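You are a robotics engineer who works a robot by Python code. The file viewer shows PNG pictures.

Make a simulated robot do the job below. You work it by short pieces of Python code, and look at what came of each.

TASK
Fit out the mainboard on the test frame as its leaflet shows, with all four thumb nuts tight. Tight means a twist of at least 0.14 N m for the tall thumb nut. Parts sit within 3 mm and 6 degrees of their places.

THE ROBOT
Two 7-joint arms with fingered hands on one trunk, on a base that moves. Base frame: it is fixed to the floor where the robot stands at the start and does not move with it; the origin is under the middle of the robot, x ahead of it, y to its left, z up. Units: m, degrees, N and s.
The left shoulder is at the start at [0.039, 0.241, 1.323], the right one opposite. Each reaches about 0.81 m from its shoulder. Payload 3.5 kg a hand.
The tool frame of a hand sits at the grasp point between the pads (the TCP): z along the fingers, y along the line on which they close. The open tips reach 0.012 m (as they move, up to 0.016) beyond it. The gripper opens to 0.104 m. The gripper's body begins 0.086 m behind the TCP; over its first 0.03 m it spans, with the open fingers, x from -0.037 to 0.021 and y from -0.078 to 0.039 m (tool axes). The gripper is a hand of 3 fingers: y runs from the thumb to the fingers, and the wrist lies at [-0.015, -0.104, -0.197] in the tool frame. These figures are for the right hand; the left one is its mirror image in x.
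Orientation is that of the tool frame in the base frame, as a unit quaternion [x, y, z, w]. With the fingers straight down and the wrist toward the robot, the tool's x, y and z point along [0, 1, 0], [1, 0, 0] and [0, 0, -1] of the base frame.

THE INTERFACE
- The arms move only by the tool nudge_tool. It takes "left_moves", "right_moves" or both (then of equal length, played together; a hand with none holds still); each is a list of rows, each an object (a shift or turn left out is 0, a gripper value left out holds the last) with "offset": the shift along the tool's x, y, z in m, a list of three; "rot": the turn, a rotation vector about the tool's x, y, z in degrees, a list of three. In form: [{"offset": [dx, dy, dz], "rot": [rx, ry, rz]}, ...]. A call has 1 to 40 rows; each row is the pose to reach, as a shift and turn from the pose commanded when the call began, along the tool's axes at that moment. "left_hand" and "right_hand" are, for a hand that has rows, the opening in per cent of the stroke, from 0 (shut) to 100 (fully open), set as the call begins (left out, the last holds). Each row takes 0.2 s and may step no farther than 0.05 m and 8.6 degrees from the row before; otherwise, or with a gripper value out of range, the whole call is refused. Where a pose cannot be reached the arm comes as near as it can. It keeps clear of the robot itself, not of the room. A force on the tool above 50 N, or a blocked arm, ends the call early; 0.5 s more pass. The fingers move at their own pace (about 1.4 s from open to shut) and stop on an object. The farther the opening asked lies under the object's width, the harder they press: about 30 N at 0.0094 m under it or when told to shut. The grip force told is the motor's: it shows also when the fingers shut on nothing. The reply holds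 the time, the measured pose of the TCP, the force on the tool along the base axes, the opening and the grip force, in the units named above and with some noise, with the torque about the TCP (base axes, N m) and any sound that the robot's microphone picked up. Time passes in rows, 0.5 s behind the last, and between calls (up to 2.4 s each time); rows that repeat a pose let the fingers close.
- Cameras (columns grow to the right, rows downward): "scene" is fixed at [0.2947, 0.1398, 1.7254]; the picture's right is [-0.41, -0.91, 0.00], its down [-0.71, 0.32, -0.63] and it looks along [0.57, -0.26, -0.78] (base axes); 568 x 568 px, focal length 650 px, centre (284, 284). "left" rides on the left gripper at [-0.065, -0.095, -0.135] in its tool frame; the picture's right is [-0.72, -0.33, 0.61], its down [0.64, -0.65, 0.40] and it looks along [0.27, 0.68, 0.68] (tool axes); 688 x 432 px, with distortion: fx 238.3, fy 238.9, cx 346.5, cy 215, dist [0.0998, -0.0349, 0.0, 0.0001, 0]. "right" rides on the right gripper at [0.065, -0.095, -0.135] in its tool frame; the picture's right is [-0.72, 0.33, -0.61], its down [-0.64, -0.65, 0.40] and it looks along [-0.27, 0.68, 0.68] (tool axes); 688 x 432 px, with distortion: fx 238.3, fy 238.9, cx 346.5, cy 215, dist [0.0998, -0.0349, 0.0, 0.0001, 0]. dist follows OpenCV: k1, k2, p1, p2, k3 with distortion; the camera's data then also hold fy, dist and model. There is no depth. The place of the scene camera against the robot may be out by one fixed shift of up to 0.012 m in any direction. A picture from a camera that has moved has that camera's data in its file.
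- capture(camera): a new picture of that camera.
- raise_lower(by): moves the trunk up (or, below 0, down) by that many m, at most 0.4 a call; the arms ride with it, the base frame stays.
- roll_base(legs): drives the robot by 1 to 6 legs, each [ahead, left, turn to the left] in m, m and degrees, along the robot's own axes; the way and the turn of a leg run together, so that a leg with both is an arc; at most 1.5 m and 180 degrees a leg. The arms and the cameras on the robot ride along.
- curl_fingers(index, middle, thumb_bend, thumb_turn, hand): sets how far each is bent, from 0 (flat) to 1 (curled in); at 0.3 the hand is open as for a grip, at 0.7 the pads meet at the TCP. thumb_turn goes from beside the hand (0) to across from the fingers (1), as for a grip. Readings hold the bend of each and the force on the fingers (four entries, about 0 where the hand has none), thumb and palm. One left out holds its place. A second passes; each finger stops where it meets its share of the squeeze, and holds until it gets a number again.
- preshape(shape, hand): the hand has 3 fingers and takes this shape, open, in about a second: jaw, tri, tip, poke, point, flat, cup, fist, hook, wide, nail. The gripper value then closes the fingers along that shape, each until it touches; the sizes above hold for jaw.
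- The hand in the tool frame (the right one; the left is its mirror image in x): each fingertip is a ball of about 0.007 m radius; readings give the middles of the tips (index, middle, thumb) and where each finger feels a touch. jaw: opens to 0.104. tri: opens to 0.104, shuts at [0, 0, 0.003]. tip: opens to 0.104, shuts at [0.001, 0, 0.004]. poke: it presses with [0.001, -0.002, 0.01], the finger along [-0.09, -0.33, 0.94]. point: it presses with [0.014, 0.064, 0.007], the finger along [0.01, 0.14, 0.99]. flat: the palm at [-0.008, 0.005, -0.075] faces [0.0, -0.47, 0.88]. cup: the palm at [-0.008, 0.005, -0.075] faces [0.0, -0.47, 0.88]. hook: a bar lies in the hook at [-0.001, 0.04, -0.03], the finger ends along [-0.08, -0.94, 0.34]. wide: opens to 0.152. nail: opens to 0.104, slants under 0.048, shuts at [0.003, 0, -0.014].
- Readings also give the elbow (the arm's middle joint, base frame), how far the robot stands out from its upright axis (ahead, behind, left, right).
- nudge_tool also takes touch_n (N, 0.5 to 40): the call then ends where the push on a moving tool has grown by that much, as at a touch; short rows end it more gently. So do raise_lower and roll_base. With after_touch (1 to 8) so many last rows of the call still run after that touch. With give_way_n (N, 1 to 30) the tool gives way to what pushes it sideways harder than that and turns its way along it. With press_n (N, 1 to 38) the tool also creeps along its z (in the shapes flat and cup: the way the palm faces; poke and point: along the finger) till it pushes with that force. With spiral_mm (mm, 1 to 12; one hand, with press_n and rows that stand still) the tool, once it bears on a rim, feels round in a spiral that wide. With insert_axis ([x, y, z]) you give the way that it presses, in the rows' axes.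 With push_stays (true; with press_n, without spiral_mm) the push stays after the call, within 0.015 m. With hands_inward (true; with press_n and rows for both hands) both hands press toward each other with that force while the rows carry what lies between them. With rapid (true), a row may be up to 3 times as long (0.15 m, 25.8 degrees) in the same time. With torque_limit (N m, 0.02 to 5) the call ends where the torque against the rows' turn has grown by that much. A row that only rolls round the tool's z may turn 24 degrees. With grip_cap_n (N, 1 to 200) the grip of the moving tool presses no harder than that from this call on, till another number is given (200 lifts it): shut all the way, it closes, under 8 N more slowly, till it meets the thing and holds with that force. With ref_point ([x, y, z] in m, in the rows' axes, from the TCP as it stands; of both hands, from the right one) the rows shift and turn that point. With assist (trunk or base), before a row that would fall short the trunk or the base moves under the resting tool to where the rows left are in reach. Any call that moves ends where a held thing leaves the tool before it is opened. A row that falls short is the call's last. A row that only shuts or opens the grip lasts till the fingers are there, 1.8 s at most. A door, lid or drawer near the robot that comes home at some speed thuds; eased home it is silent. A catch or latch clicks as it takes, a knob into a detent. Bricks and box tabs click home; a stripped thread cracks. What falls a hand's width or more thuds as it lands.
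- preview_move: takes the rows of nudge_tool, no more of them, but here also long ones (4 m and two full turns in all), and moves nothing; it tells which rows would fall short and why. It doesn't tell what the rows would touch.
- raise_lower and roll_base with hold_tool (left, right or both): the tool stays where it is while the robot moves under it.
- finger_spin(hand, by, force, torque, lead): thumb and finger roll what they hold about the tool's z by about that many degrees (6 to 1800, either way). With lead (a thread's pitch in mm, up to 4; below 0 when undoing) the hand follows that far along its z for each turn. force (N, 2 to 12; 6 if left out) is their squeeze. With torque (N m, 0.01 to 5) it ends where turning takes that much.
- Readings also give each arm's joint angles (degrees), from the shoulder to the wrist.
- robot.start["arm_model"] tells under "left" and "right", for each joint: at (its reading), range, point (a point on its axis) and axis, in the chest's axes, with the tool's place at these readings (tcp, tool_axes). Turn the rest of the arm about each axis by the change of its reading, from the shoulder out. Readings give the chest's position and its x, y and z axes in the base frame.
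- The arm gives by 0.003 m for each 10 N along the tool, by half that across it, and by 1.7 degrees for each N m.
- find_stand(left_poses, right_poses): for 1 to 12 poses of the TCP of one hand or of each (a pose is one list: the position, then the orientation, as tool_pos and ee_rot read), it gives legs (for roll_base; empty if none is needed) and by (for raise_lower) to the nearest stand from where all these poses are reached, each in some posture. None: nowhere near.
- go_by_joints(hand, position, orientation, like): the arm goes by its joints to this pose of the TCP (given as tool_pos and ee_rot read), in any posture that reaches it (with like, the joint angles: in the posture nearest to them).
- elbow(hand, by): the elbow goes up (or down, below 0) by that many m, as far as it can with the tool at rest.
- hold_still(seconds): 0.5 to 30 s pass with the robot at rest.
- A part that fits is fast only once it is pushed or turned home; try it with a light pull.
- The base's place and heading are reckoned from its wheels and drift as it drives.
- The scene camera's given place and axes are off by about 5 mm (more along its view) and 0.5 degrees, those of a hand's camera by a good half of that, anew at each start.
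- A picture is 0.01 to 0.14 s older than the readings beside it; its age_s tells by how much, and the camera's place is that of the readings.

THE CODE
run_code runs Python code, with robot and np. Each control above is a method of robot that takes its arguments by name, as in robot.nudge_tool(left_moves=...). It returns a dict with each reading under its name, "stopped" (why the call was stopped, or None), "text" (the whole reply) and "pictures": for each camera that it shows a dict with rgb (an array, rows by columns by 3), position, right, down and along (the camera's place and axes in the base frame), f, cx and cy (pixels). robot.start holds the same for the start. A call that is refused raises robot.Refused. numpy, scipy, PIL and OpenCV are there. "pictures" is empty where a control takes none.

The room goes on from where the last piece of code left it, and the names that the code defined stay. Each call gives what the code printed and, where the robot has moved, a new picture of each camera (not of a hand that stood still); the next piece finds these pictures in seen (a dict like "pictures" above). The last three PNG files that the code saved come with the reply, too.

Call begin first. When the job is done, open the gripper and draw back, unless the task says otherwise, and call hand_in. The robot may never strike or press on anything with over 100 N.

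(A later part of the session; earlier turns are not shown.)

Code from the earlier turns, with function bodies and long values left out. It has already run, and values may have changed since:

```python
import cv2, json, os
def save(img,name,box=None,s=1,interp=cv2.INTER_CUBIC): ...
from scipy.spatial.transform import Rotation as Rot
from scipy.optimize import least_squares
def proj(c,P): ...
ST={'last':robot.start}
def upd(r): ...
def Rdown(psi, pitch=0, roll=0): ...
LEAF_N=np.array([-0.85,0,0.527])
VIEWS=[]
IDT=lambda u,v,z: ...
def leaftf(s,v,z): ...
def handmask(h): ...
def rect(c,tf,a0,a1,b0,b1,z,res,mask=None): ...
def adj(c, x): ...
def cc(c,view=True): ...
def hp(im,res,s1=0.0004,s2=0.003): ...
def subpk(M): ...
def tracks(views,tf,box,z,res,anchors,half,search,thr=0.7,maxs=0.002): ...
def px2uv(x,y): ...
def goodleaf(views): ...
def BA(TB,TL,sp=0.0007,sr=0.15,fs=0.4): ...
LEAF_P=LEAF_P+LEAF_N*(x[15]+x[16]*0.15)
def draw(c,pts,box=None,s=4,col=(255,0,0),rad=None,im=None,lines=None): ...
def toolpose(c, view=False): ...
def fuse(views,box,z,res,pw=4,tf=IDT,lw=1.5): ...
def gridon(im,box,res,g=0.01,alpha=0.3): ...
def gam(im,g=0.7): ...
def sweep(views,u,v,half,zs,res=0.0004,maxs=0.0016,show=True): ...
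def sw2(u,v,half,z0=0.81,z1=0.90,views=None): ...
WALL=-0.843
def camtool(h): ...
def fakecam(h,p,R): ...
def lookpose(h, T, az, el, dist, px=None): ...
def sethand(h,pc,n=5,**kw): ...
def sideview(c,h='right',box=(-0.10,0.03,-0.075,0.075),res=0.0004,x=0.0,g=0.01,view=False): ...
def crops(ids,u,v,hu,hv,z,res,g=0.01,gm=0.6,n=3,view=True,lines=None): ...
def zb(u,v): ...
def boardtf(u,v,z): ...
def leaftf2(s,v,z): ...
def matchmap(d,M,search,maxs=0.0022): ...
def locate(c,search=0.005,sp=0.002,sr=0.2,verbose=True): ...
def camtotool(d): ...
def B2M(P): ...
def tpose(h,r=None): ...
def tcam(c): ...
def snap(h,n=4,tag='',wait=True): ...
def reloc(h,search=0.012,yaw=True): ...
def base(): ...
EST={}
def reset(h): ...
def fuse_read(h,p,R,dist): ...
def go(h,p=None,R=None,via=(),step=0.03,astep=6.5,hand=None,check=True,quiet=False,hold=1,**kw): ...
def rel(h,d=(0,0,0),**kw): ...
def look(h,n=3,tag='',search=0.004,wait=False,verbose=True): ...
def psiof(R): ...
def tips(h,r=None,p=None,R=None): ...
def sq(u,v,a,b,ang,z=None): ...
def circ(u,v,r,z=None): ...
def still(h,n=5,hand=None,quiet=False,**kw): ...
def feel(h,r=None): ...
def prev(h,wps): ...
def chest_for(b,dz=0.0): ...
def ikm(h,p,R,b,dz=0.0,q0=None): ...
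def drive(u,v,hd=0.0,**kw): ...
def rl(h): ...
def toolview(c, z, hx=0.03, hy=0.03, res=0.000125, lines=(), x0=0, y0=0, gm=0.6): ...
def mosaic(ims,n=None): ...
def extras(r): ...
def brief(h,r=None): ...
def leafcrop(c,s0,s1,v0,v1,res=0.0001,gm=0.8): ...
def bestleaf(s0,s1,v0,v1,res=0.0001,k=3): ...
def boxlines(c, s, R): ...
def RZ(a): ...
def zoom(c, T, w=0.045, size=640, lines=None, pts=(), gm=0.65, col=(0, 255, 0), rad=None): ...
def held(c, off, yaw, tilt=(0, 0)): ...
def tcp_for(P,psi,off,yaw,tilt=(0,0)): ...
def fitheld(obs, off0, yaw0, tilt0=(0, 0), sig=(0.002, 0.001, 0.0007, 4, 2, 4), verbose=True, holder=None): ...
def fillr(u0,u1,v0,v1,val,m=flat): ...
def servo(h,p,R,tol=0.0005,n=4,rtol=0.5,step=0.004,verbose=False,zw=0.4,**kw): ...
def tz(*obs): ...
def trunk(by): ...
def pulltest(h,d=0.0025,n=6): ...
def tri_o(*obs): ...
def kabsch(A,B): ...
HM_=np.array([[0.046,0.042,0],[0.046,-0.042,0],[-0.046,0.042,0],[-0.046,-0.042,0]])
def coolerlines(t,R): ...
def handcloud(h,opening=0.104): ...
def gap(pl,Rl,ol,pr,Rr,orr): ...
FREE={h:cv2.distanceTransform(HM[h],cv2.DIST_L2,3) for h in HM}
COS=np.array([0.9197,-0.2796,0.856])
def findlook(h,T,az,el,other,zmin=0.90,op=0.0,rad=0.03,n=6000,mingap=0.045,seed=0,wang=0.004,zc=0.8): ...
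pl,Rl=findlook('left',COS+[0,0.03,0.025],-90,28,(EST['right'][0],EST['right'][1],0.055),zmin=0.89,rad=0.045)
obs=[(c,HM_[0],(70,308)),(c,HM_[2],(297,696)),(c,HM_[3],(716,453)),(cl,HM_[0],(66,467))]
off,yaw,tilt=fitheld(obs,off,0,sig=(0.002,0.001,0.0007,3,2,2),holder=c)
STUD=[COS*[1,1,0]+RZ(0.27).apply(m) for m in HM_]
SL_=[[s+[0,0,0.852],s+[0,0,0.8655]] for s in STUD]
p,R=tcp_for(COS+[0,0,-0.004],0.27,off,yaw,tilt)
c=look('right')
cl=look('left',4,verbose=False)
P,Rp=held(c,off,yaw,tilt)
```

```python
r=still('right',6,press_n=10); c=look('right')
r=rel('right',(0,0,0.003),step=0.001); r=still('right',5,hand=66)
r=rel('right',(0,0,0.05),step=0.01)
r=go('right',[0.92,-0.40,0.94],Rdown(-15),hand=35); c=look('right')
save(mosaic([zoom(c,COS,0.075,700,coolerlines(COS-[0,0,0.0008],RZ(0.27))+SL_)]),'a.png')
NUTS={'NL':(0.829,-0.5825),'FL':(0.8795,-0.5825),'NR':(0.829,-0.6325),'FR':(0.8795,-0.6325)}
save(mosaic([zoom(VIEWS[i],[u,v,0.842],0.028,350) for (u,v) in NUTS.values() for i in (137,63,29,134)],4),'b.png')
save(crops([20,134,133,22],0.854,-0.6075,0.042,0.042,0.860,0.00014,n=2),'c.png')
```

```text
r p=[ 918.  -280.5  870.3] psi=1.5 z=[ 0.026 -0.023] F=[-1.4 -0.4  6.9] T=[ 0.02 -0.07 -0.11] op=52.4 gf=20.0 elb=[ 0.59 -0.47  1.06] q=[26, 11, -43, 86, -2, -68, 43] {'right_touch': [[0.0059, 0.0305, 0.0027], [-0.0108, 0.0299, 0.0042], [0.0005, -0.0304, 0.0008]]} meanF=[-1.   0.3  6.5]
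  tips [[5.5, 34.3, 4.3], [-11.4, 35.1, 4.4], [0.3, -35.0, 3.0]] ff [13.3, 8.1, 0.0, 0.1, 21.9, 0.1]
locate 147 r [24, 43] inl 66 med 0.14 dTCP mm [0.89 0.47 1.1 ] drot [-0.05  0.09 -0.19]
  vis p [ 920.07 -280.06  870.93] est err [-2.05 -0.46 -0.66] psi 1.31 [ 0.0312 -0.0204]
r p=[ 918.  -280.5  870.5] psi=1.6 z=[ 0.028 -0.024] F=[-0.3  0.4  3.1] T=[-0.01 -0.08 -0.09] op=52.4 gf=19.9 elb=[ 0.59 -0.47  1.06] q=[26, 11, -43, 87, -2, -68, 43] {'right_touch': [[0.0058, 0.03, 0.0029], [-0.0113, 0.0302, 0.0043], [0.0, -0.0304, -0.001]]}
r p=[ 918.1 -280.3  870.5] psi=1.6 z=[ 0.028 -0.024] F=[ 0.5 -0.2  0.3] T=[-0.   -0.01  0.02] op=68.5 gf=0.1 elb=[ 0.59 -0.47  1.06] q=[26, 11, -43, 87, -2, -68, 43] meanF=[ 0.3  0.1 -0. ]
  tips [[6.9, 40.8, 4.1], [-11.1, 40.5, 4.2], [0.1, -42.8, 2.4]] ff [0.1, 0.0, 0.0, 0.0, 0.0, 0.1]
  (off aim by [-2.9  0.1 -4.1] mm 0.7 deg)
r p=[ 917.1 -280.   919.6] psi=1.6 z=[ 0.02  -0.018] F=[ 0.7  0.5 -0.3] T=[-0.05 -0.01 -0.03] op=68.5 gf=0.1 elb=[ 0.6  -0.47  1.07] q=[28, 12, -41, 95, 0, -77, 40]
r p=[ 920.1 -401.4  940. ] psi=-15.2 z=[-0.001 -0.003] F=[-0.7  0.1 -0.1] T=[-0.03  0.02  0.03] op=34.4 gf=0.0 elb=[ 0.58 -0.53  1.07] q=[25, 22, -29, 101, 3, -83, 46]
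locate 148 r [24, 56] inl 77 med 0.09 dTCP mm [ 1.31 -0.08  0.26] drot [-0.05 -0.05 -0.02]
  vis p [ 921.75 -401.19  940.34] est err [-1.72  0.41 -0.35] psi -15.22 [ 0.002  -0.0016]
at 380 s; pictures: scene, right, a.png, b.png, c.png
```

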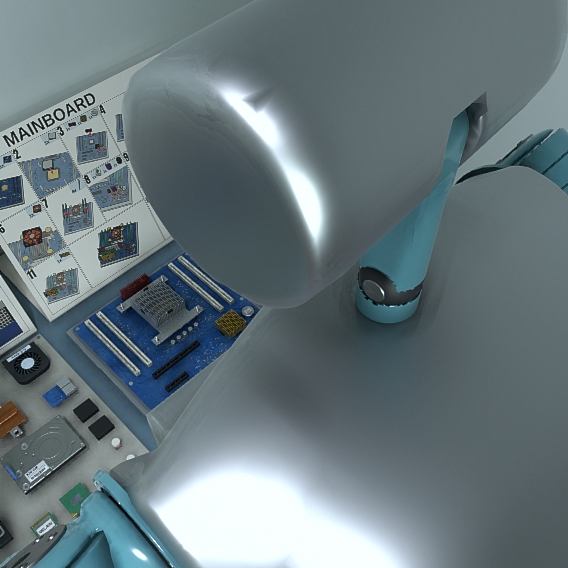

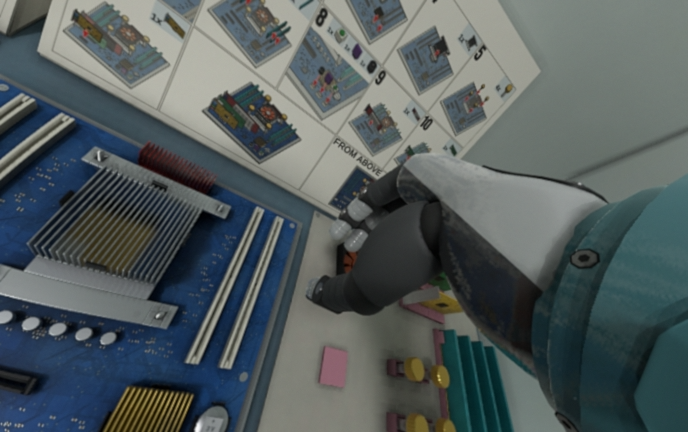

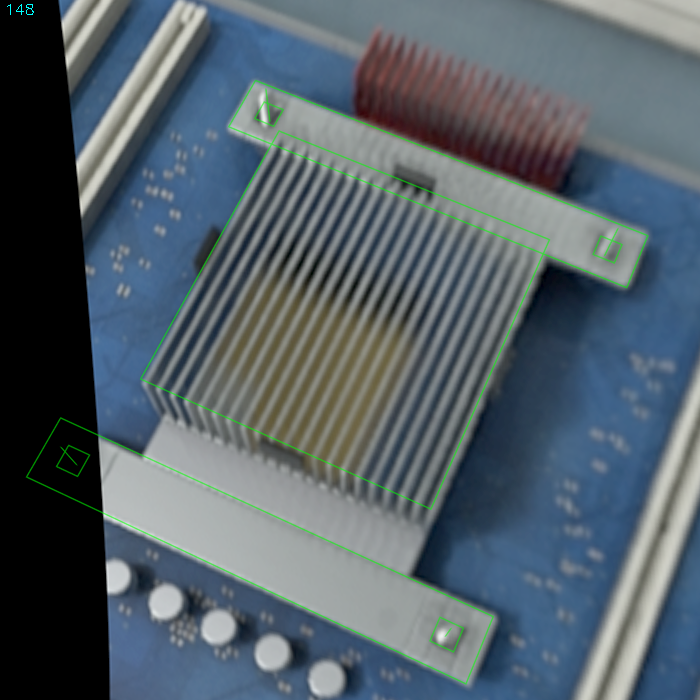

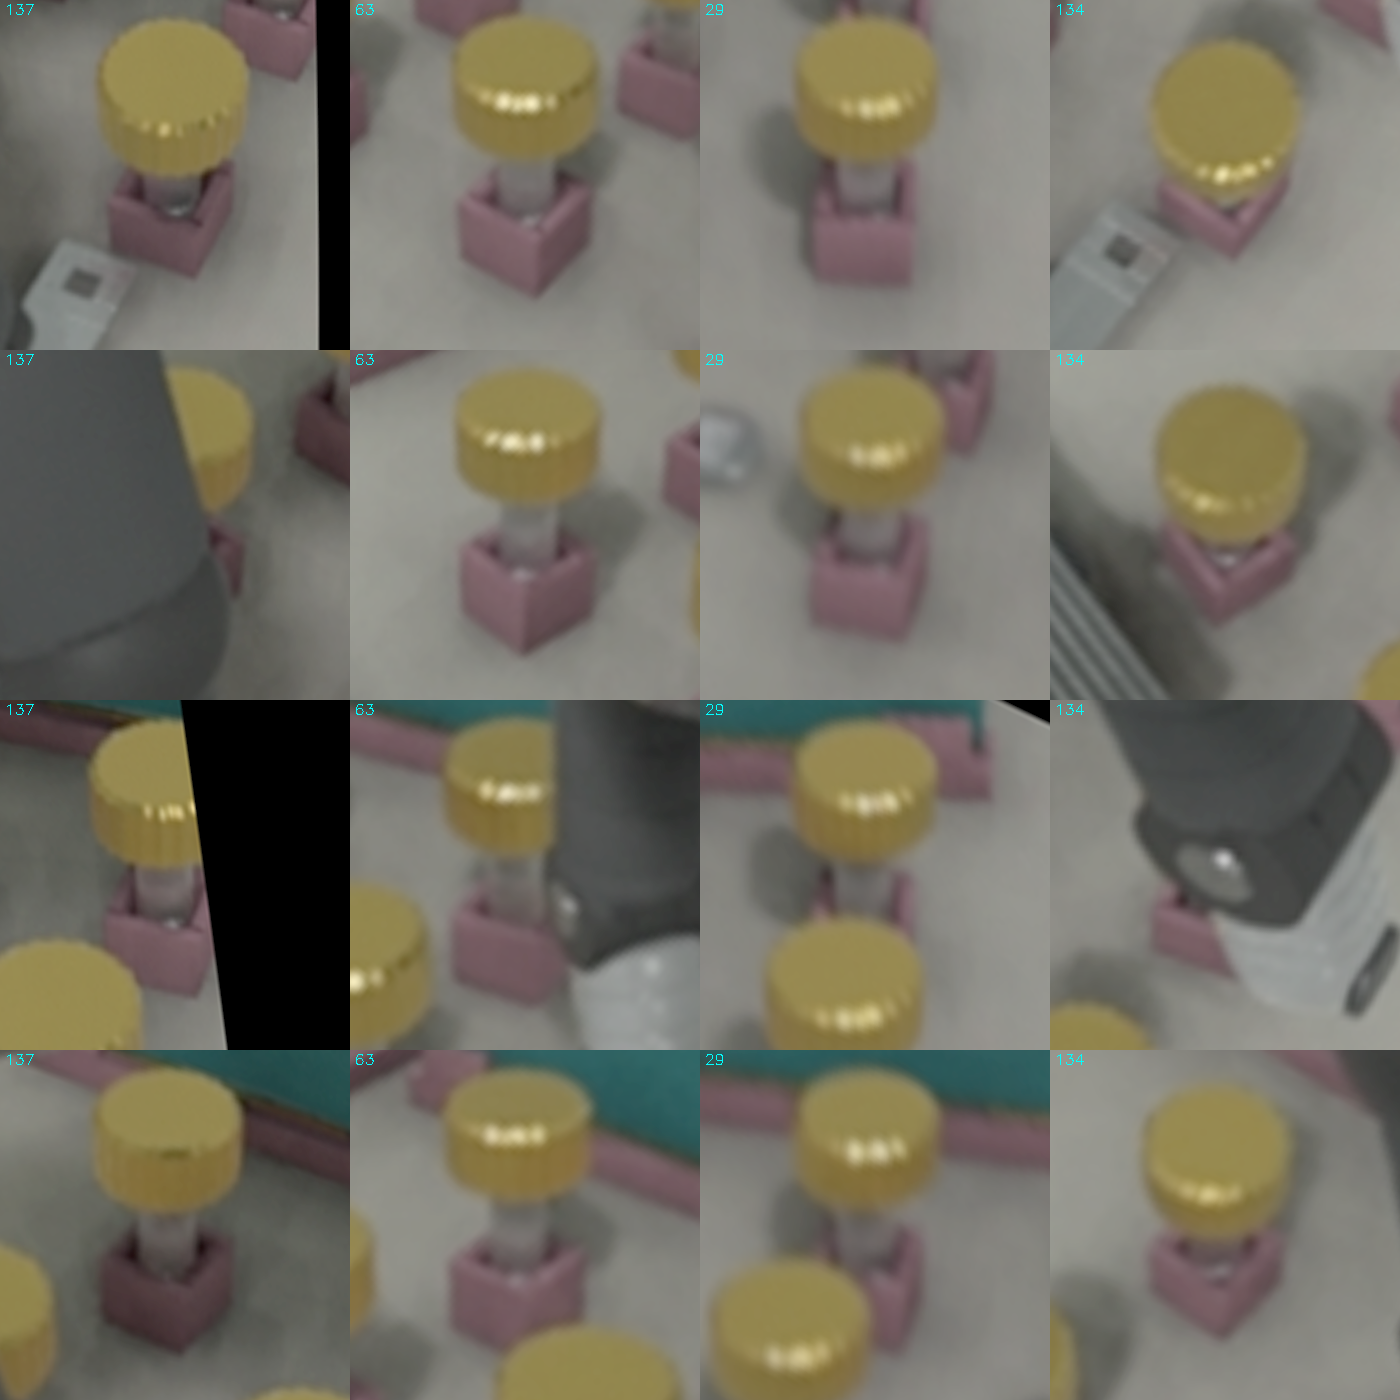

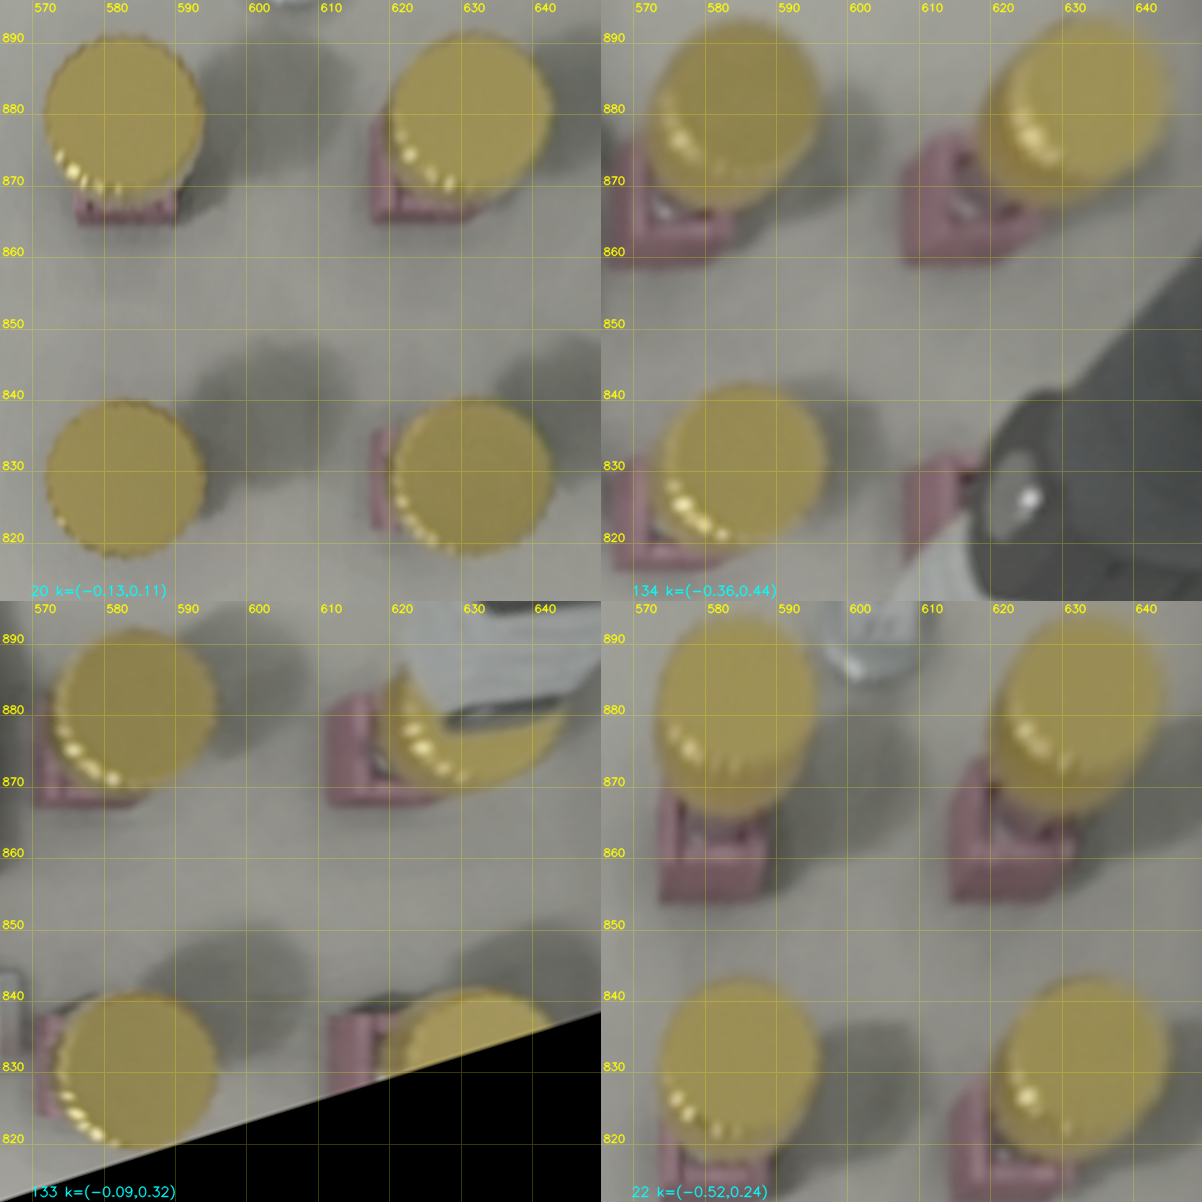

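```python
r=upd(robot.preshape(shape='tip',hand='right')); r=still('right',7,hand=30)
NUTS={'NL':(0.8295,-0.5832),'FL':(0.8803,-0.5830),'NR':(0.8296,-0.6320),'FR':(0.8805,-0.6318)}
def nutlines(P,R=None):
    R=R or Rot.identity(); f=lambda L: R.apply(np.array(L))+P
    return [f(circ(0,0,0.011,0)),f(circ(0,0,0.011,-0.010)),f(circ(0,0,0.0045,-0.038)),f([(0,0,0),(0,0,-0.038)])]
N=np.array([*NUTS['FL'],0.862])
r=go('right',N+[0,0,0.04],Rdown(0),step=0.02); c=look('right')
c=servo('right',N+[0,0,0.018],Rdown(0),tol=0.0007); feel('right')
save(mosaic([zoom(c,N,0.045,700,nutlines(N),pts=tips('right'),rad=0.007),zoom(c,N,0.045,700)]),'a.png')
```

```text
r p=[ 920.1 -401.3  940. ] psi=-14.9 z=[-0.001 -0.003] F=[ 0.2 -0.7 -0.1] T=[ 0.02  0.   -0.01] op=28.7 gf=0.1 elb=[ 0.58 -0.53  1.07] q=[25, 22, -29, 101, 3, -83, 46] meanF=[ 0.  -0.1 -0. ]
  tips [[-0.2, 21.9, 3.9], [-9.2, -3.5, -46.9], [0.0, -21.7, 3.3]] ff [0.0, 0.0, 0.0, 0.0, 0.1, 0.0]
r p=[ 878.3 -582.2  902.5] psi=0.1 z=[-0.004 -0.001] F=[0.1 0.5 0.4] T=[0.02 0.02 0.04] op=28.9 gf=0.1 elb=[ 0.5  -0.65  1.13] q=[9, 50, -17, 97, 37, -52, 20]
locate 149 r [5, 24] inl 28 med 0.07 dTCP mm [ 1.07  0.16 -0.12] drot [ 0.05 -0.04 -0.04]
  vis p [ 880.08 -582.85  902.35] est err [-0.75  0.24 -0.12] psi -0.02 [-0.0002  0.0036]
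servo 1 p [ 880.41 -583.2   878.73] err [ 0.11 -0.2  -1.27] rot [0.18 0.02 0.01] F [ 0.2 -0.2  0.2]
  tips [[-0.2, 21.9, 3.9], [-9.2, -3.5, -46.9], [0.0, -21.7, 3.3]] ff [0.0, 0.0, 0.0, 0.0, 0.0, 0.1]
at 388 s; pictures: scene, right, a.png
```

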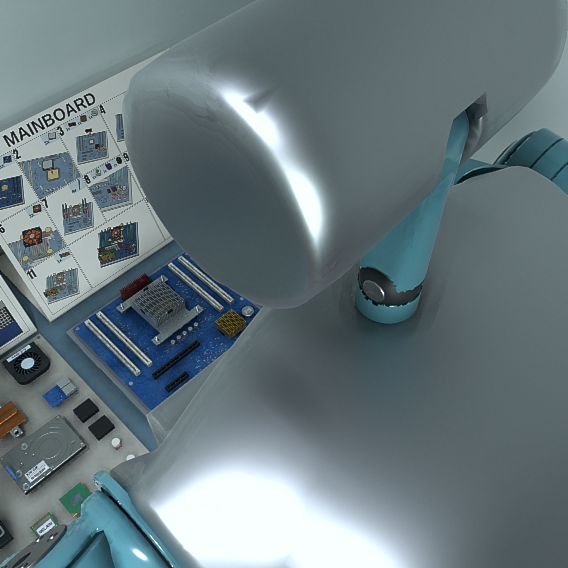

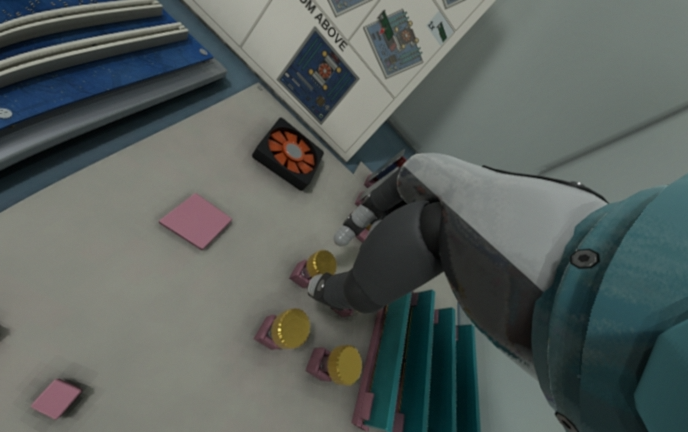

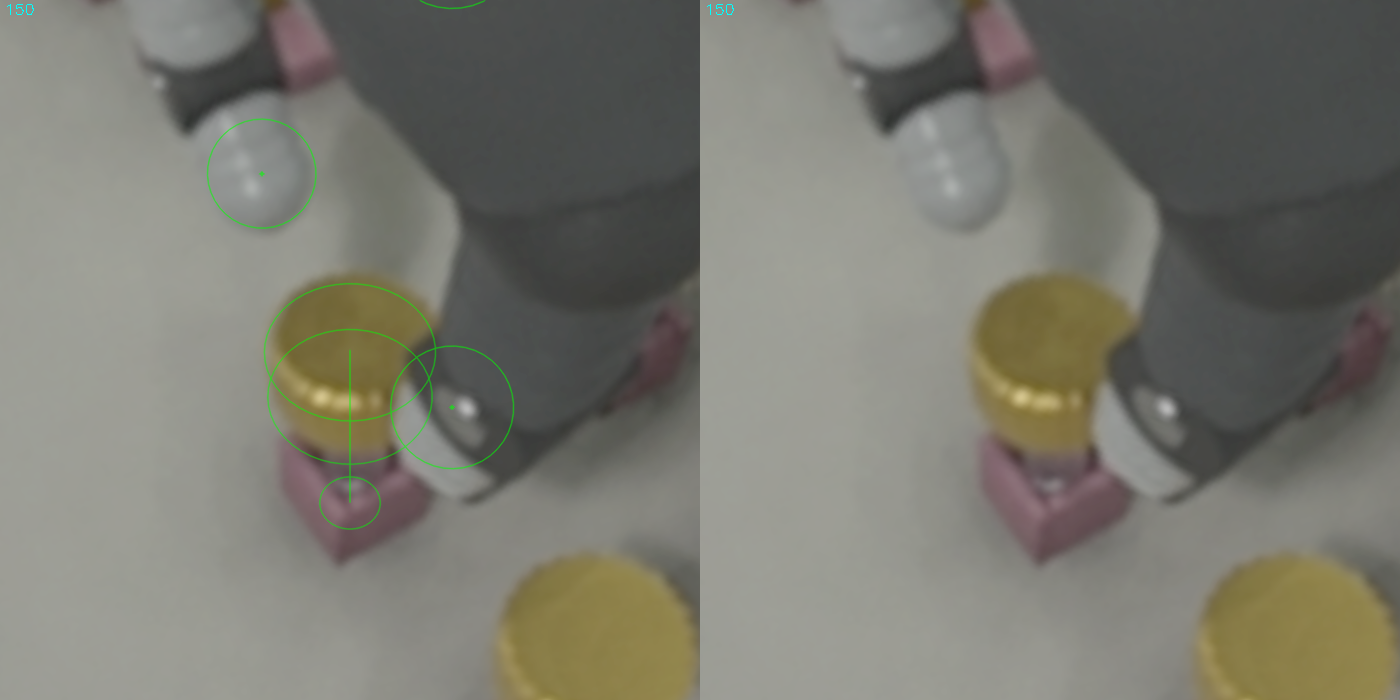

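```python
def capcontour(c,T,w=0.022,size=220):
    d=cc(c); im=zoom(c,T,w,size,gm=1.0).astype(np.float32); vc=dict(ST['vc'][c['id']]); im[:18,:40]=0
    Y=((im[...,0]+im[...,1])/2-im[...,2])/(im.mean(-1)+25); Y=np.minimum(Y,(im[...,1]-im[...,2])/(im.mean(-1)+25)*1.3)
    m=(Y>0.3).astype(np.uint8); m=cv2.morphologyEx(m,cv2.MORPH_CLOSE,np.ones((15,15),np.uint8))
    n,lab,st,cen=cv2.connectedComponentsWithStats(m)
    if n<2: return None
    k=1+np.argmin([np.hypot(*(cen[i]-size/2))+(1e3 if st[i,4]<800 else 0) for i in range(1,n)])
    cs,_=cv2.findContours((lab==k).astype(np.uint8),cv2.RETR_EXTERNAL,cv2.CHAIN_APPROX_NONE); p=max(cs,key=len)[:,0].astype(float)
    return vc,p[::3]
def cylsd(vc,pts,P,r,h,R=None):
    R=R or Rot.identity()
    Q=np.vstack([R.apply(circ(0,0,r,0)[:-1])+P,R.apply(circ(0,0,r,-h)[:-1])+P]); q=proj(vc,Q)
    a=np.linspace(0,2*np.pi,90,endpoint=False); n=np.c_[np.cos(a),np.sin(a)]
    return (pts@n.T-(q@n.T).max(0)).max(1)
def fitcap(views,P0,r=None,h=None,sig=(0.004,0.004,0.004),verbose=True):
    P0=np.array(P0,float); C=[k for k in (capcontour(c,P0-[0,0,0.005]) for c in views) if k is not None]
    def f(x,fs):
        e=np.concatenate([cylsd(vc,p,x[:3],r or x[3],h or x[4]) for vc,p in C])/fs
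        return np.r_[np.sign(e)*np.sqrt(np.log1p(e*e))*0.3,(x[:3]-P0)/np.array(sig),(x[3:]-[0.011,0.010])/0.002]
    x=np.r_[P0,0.011,0.010]
    for fs in(6,2,1): x=least_squares(f,x,args=(fs,),x_scale=1e-3).x
    e=np.concatenate([cylsd(vc,p,x[:3],r or x[3],h or x[4]) for vc,p in C])
    if verbose: print('cap',np.round(x*1e3,2),'inl %.2f'%(np.abs(e)<1.5).mean())
    return x[:3]
for k,ids in {'FL':(150,149,134,133,29,15),'NL':(150,149,134,137,29,139),'NR':(150,149,139,20),'FR':(134,137,139,20)}.items():
    print(k,end=' '); NUTS[k]=fitcap([VIEWS[i] for i in ids],[*NUTS[k][:2],0.863])
```

```text
FL cap [ 880.43 -584.    863.22   10.7     9.55] inl 0.72
NL cap [ 830.49 -584.6   863.59   10.76   10.38] inl 0.82
NR cap [ 829.98 -630.58  866.41   10.57   10.89] inl 0.58
FR cap [ 879.86 -631.01  865.1    10.85   10.56] inl 0.58
at 388 s; pictures: none, as the robot has not moved
```

```python
N=NUTS['FL'].copy(); N[2]=0.8636
r=go('right',N+[0,0,-0.001],Rdown(0),step=0.003,touch_n=4,hold=0); c=look('right')
if np.linalg.norm((EST['right'][0]-N-[0,0,-0.001])*[0.5,1,0.6])>0.0006: c=servo('right',N+[0,0,-0.001],Rdown(0),tol=0.0005,n=2)
r=still('right',6,hand=0,grip_cap_n=8); cg=look('right')
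r=rel('right',(0,0,0.025),step=0.003,touch_n=4,hold=0); feel('right'); c=look('right')
P,_=held(c,np.array([0,0,-0.001]),0)
save(mosaic([zoom(cg,N-[0,0,0.015],0.035,700,nutlines(N)),zoom(c,P-[0,0,0.015],0.035,700,nutlines(P))]),'a.png')
```

```text
r p=[ 879.3 -583.4  864.1] psi=-0.1 z=[-0.001 -0.006] F=[-0.2 -0.5  0. ] T=[0.01 0.03 0.01] op=28.9 gf=0.1 elb=[ 0.5  -0.65  1.11] q=[9, 47, -19, 90, 35, -47, 18]
locate 151 r [2, 15] inl 17 med 0.10 dTCP mm [ 1.6   0.06 -0.48] drot [ 0.04 -0.06  0.02]
  vis p [ 880.03 -584.46  864.28] est err [ 0.31  0.51 -1.56] psi 0.01 [ 0.004  -0.0029]
servo 2 p [ 880.66 -583.78  862.7 ] err [0.24 0.22 0.1 ] rot [ 0.14  0.   -0.03] F [-0.3 -0.9  0.5]
r p=[ 879.3 -583.7  863.7] psi=-0.0 z=[-0.004 -0.001] F=[ 1.3  0.1 -0.2] T=[ 0.01 -0.04 -0.03] op=17.1 gf=3.9 elb=[ 0.5  -0.64  1.12] q=[9, 47, -19, 90, 36, -47, 18] {'right_touch': [[-0.0008, 0.0105, 0.0037], None, [-0.001, -0.0119, 0.0034]]} meanF=[0.3 0.  0. ]
  tips [[-0.2, 15.7, 4.8], [-9.0, -3.6, -56.3], [-0.1, -17.1, 2.9]] ff [3.5, 0.0, 0.1, 0.1, 3.1, 0.1]
locate 154 r [2, 15] inl 17 med 0.17 dTCP mm [ 1.07 -0.01 -0.01] drot [ 0.11 -0.07 -0.02]
  vis p [ 880.64 -583.54  862.62] est err [ 0.02 -0.24  0.08] psi -0.04 [-0.0001  0.0032]
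r p=[ 879.2 -583.3  888. ] psi=-0.0 z=[-0.004 -0.001] F=[ 0.1 -1.2 -0.8] T=[-0.   -0.01  0.01] op=18.3 gf=3.6 elb=[ 0.5  -0.65  1.12] q=[9, 49, -18, 94, 37, -50, 19] {'right_touch': [[-0.0008, 0.0114, 0.0044], None, [-0.0009, -0.0119, 0.0032]]}
  tips [[-0.3, 15.0, 3.8], [-8.5, -3.0, -58.1], [-0.2, -15.9, 3.1]] ff [6.7, 0.0, 0.1, 0.0, 6.5, 0.0]
locate 155 r [3, 19] inl 22 med 0.10 dTCP mm [0.16 1.16 0.1 ] drot [ 0.03 -0.15  0.04]
  vis p [ 880.61 -583.95  886.75] est err [-0.1   0.43  0.9 ] psi -0.04 [-0.0005  0.0034]
at 395 s; pictures: scene, right, a.png
```

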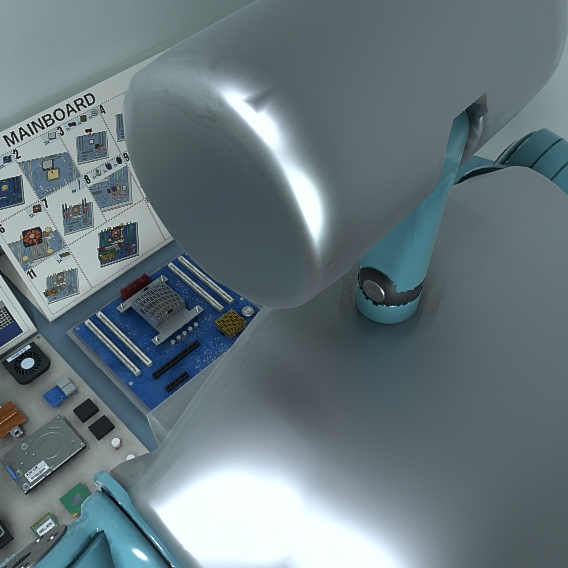

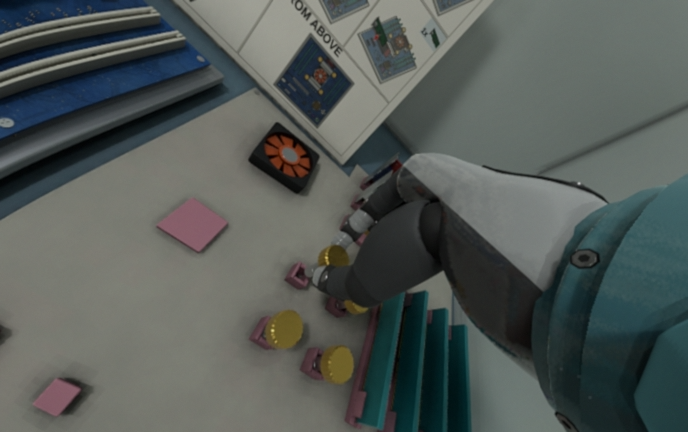

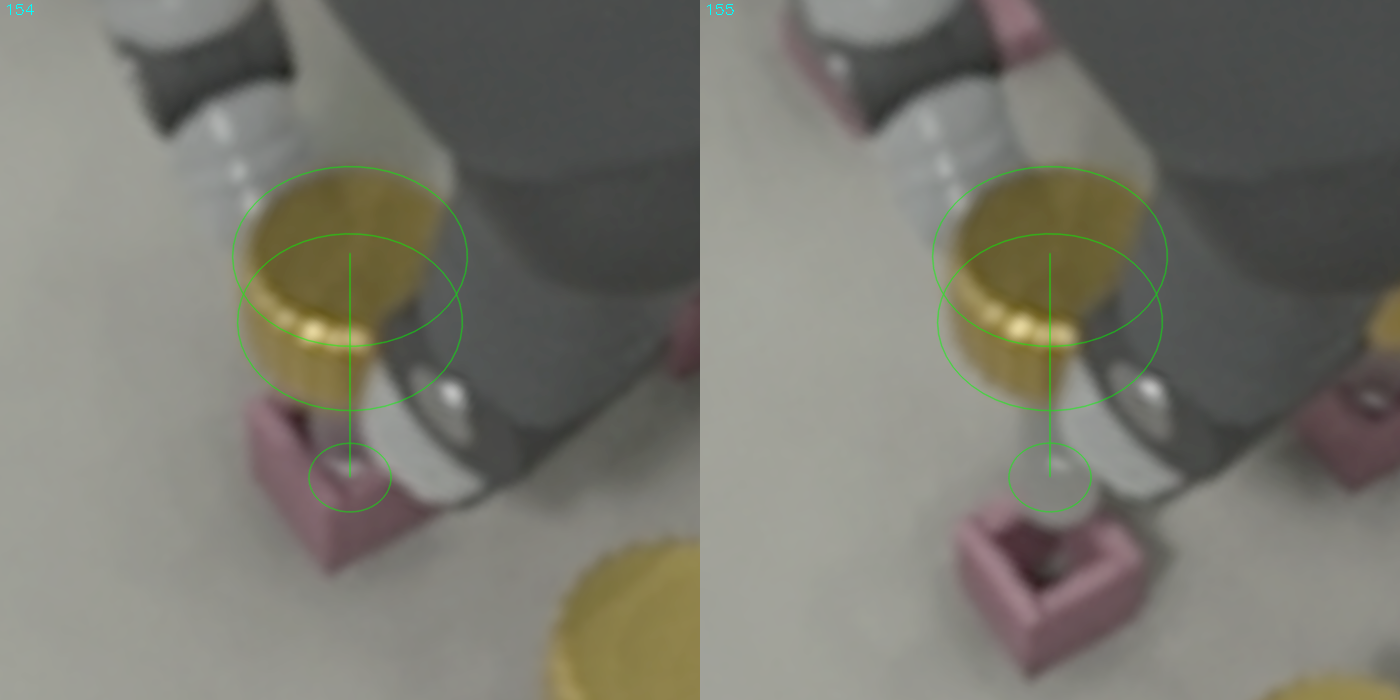

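```python
STUDS=dict(zip(('FL','FR','NL','NR'),STUD)); print(STUDS)
S=STUDS['NL']; ZT=0.8655
r=go('right',[0.88,-0.56,0.93],Rdown(0),step=0.015)
r=go('right',S+[0,0,ZT+0.04+0.012],Rdown(0),via=[([S[0],S[1],0.935],Rdown(0))],step=0.02); c=look('right')
FREE['left'][:45]=0; FREE['left'][:,-70:]=0; FREE['left'][-45:]=0
pl,Rl=findlook('left',S+[0,0,0.875],-105,22,(EST['right'][0],EST['right'][1],0.022),zmin=0.885,rad=0.03,zc=0.72,n=9000)
```

```text
{'FL': array([ 0.9655, -0.2374,  0.    ]), 'FR': array([ 0.9659, -0.3214,  0.    ]), 'NL': array([ 0.8735, -0.2378,  0.    ]), 'NR': array([ 0.8739, -0.3218,  0.    ])}
r p=[ 877.  -560.2  931.8] psi=-0.0 z=[-0.008 -0.006] F=[ 0.8  0.4 -0.4] T=[-0.02  0.01 -0.01] op=18.0 gf=3.8 elb=[ 0.51 -0.65  1.14] q=[10, 50, -16, 103, 35, -59, 25] {'right_touch': [[-0.0007, 0.0106, 0.0034], None, [-0.002, -0.0112, 0.0029]]}
r p=[ 872.5 -235.4  915.4] psi=-0.0 z=[-0.008 -0.006] F=[-0.3  0.  -0.1] T=[-0.    0.02 -0.03] op=18.0 gf=3.4 elb=[ 0.59 -0.46  1.06] q=[26, 9, -48, 99, -3, -83, 49] {'right_touch': [[-0.0011, 0.0115, 0.0042], None, [-0.0013, -0.0111, 0.0027]]}
locate 156 r [39, 47] inl 80 med 0.10 dTCP mm [ 1.34  0.36 -0.75] drot [-0.04  0.03 -0.19]
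  vis p [ 874.82 -235.73  915.47] est err [-1.98 -0.53  0.67] psi -0.25 [-0.0037 -0.0036]
look pose [ 0.967 -0.139  0.903] psi -40 [ 0.09 -0.64 -0.77] px [547. 223.] az -82 el 27 d 0.22 gap 0.088 {'err': 0.0, 'marg': 36, 'q': [38, 13, -35, 47, 112, -44, -73], 'elb': [0.64, 0.11, 1.09]}
at 401 s; pictures: scene, right
```

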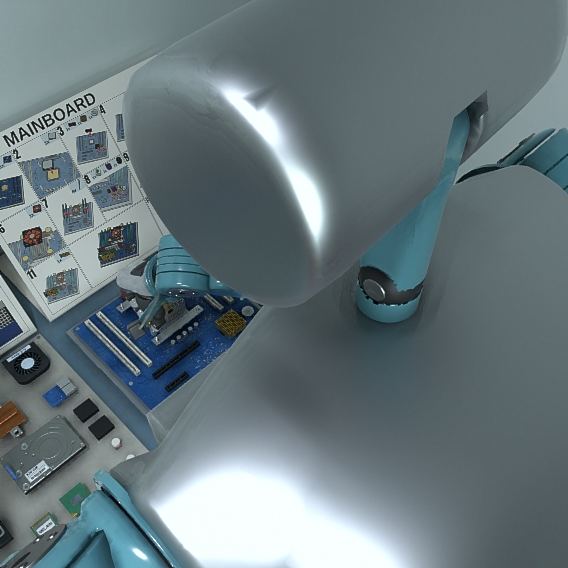

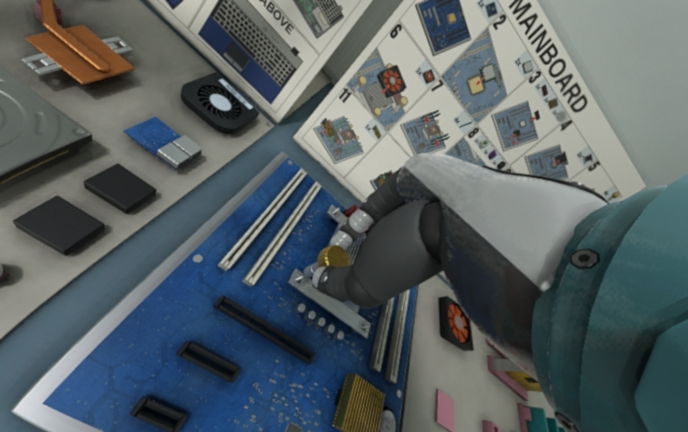

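```python
r=go('left',pl,Rl,via=[(pl+[-0.01,0.06,0.03],Rl)],step=0.02)
cl=look('left',5); c=look('right',5)
off=np.array([-0.0005,0,-0.001])
def nutlines(P,R=None,L=0.040):
    R=R or Rot.identity(); f=lambda A: R.apply(np.array(A))+P
    return [f(circ(0,0,0.011,0)),f(circ(0,0,0.011,-0.010)),f(circ(0,0,0.0045,-L)),f([(0,0,0),(0,0,-L)])]
def studl(S): return [[S+[0,0,0.855],S+[0,0,ZT]]]
P,Rp=held(c,off,0); T=P-[0,0,0.028]
save(mosaic([zoom(c,T,0.035,700,nutlines(P,Rp)+studl(S)),zoom(cl,T,0.035,700,nutlines(P,Rp)+studl(S)),zoom(c,T,0.035,700),zoom(cl,T,0.035,700)],2),'a.png')
```

```text
l p=[ 967.2 -139.4  907.5] psi=-40.0 z=[ 0.087 -0.637] F=[-0.2 -0.7 -0.9] T=[ 0.02  0.   -0.04] op=0.0 gf=30.5 elb=[0.63 0.1  1.08] q=[35, 10, -25, 49, 100, -47, -69] {'right_touch': [[-0.0009, 0.0113, 0.0041], None, [-0.001, -0.0104, 0.0032]]}
locate 157 l [9, 6] inl 14 med 0.22 dTCP mm [ 0.86  0.13 -0.6 ] drot [ 0.14  0.14 -0.2 ]
  vis p [ 969.16 -140.07  905.01] est err [-1.81  1.11  0.32] psi -40.42 [ 0.0825 -0.6344]
locate 158 r [39, 47] inl 81 med 0.11 dTCP mm [ 1.4   0.37 -0.71] drot [-0.05  0.04 -0.21]
  vis p [ 874.85 -235.88  915.7 ] est err [-0.03  0.15 -0.23] psi -0.25 [-0.0035 -0.0031]
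at 403 s; pictures: scene, left, a.png
```

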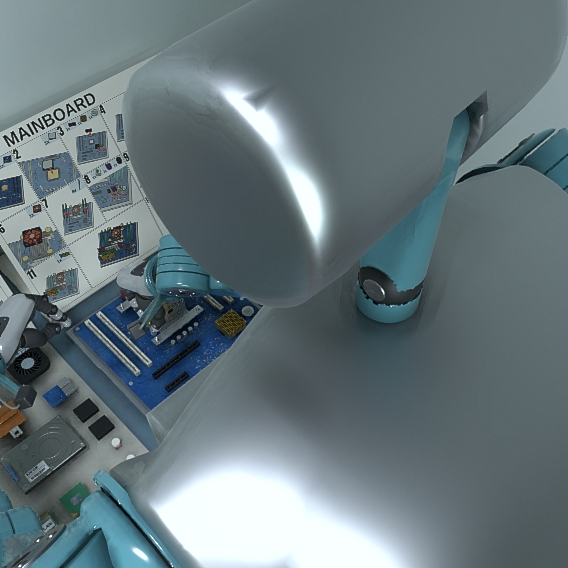

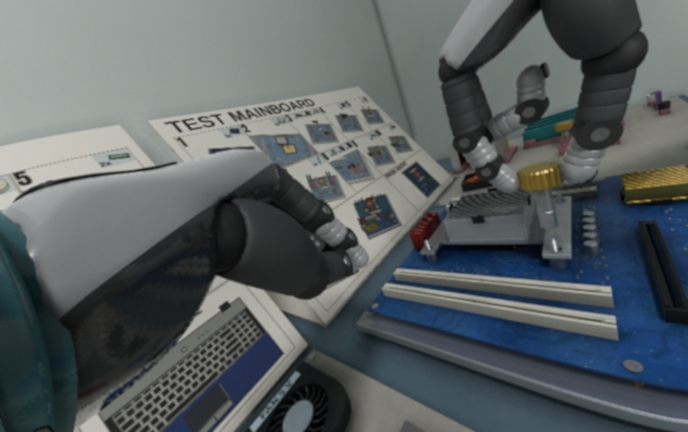

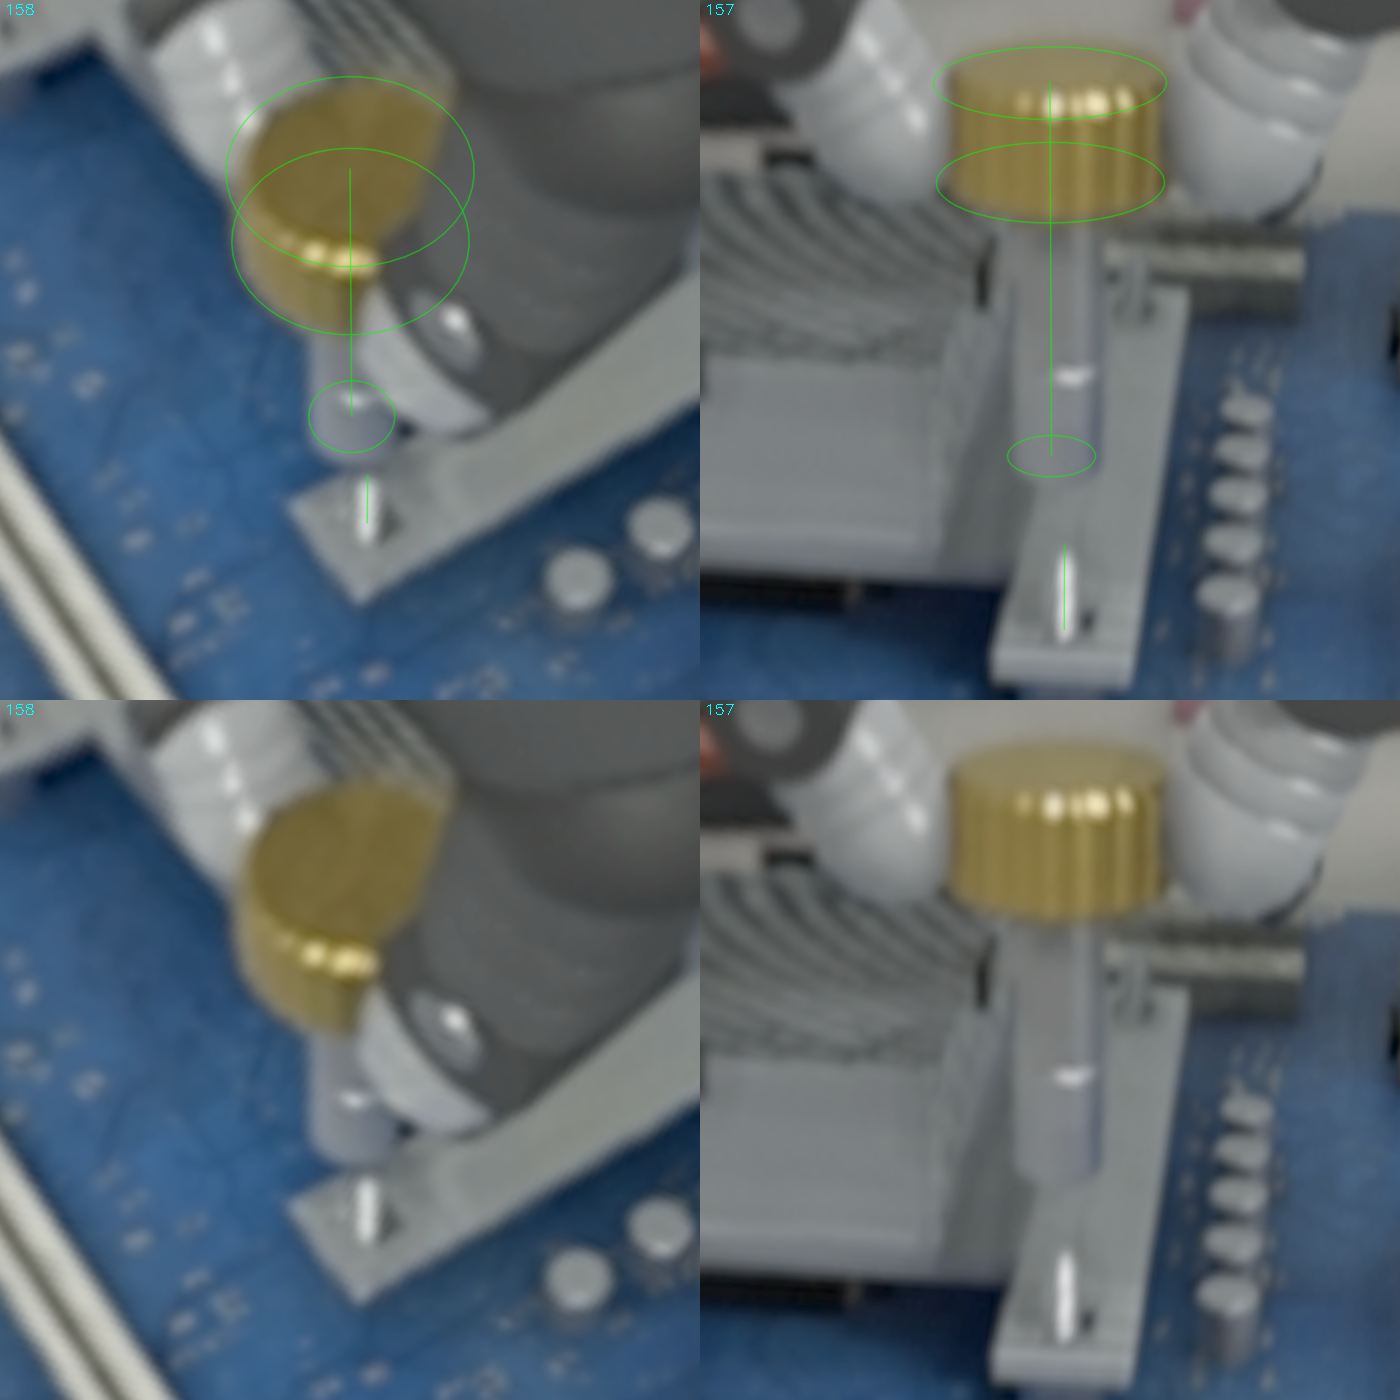

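```python
r=still('left',2,hand=6,quiet=True)
B,e=tz((c['id'],(355,427)),(cl['id'],(358,463))); print('bottom',B,e)
Pc=fitcap([c,cl],P,r=0.0108,h=0.010); print(Pc*1e3-B)
pc,Rc_=camtotool(cc(c)); offB=Rc_.inv().apply(B/1e3-pc); print(offB)
R=Rdown(0)
c=servo('right',S+[0,0,ZT+0.002]-R.apply(offB),R,tol=0.0004)
cl=look('left',4,verbose=False)
im=[zoom(k,S+[0,0,0.875],0.03,600,studl(S)) for k in (c,cl)]
r=go('right',S+[0,0,ZT-0.010]-R.apply(offB),R,step=0.0007,touch_n=3.5,hold=0); c=look('right'); cl=look('left',4,verbose=False); feel('right')
print('bottom',(EST['right'][0]+EST['right'][1].apply(offB))*1e3)
save(mosaic(im+[zoom(k,S+[0,0,0.875],0.03,600,studl(S)) for k in (c,cl)],2),'a.png')
```

```text
bottom [ 873.9 -236.4  875.9] 0.9
cap [ 873.37 -237.47  916.39   11.     10.  ] inl 0.55
[-0.5275 -1.0666 40.4904]
[-0.0004 -0.0008  0.0398]
servo 4 p [ 874.26 -237.47  907.43] err [-0.05 -0.06  0.13] rot [ 0.16 -0.16  0.25] F [ 0.1 -0.3 -0.6]
r p=[ 871.1 -236.6  898. ] psi=0.2 z=[-0.003 -0.002] F=[ 1.6  0.9 -1.7] T=[ 0.01 -0.01 -0.01] op=17.4 gf=4.4 elb=[ 0.58 -0.46  1.05] q=[25, 10, -48, 97, -4, -80, 49] STOP stopped in row 16 (right hand): touch {'right_touch': [[0.0002, 0.0109, 0.0041], None, [-0.0009, -0.0107, 0.0031]]}
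locate 164 r [38, 46] inl 79 med 0.12 dTCP mm [ 1.89 -0.34  0.88] drot [-0.04 -0.1  -0.04]
  vis p [ 874.5  -237.32  898.46] est err [-3.41  0.72 -0.49] psi 0.00 [-0.0011 -0.0008]
  tips [[0.5, 15.8, 3.3], [-8.1, -3.1, -55.7], [0.9, -16.9, 2.5]] ff [4.7, 0.0, 0.0, 0.0, 3.3, 0.1]
bottom [ 873.6445 -237.7506  858.657 ]
at 411 s; pictures: scene, right, left, a.png
```

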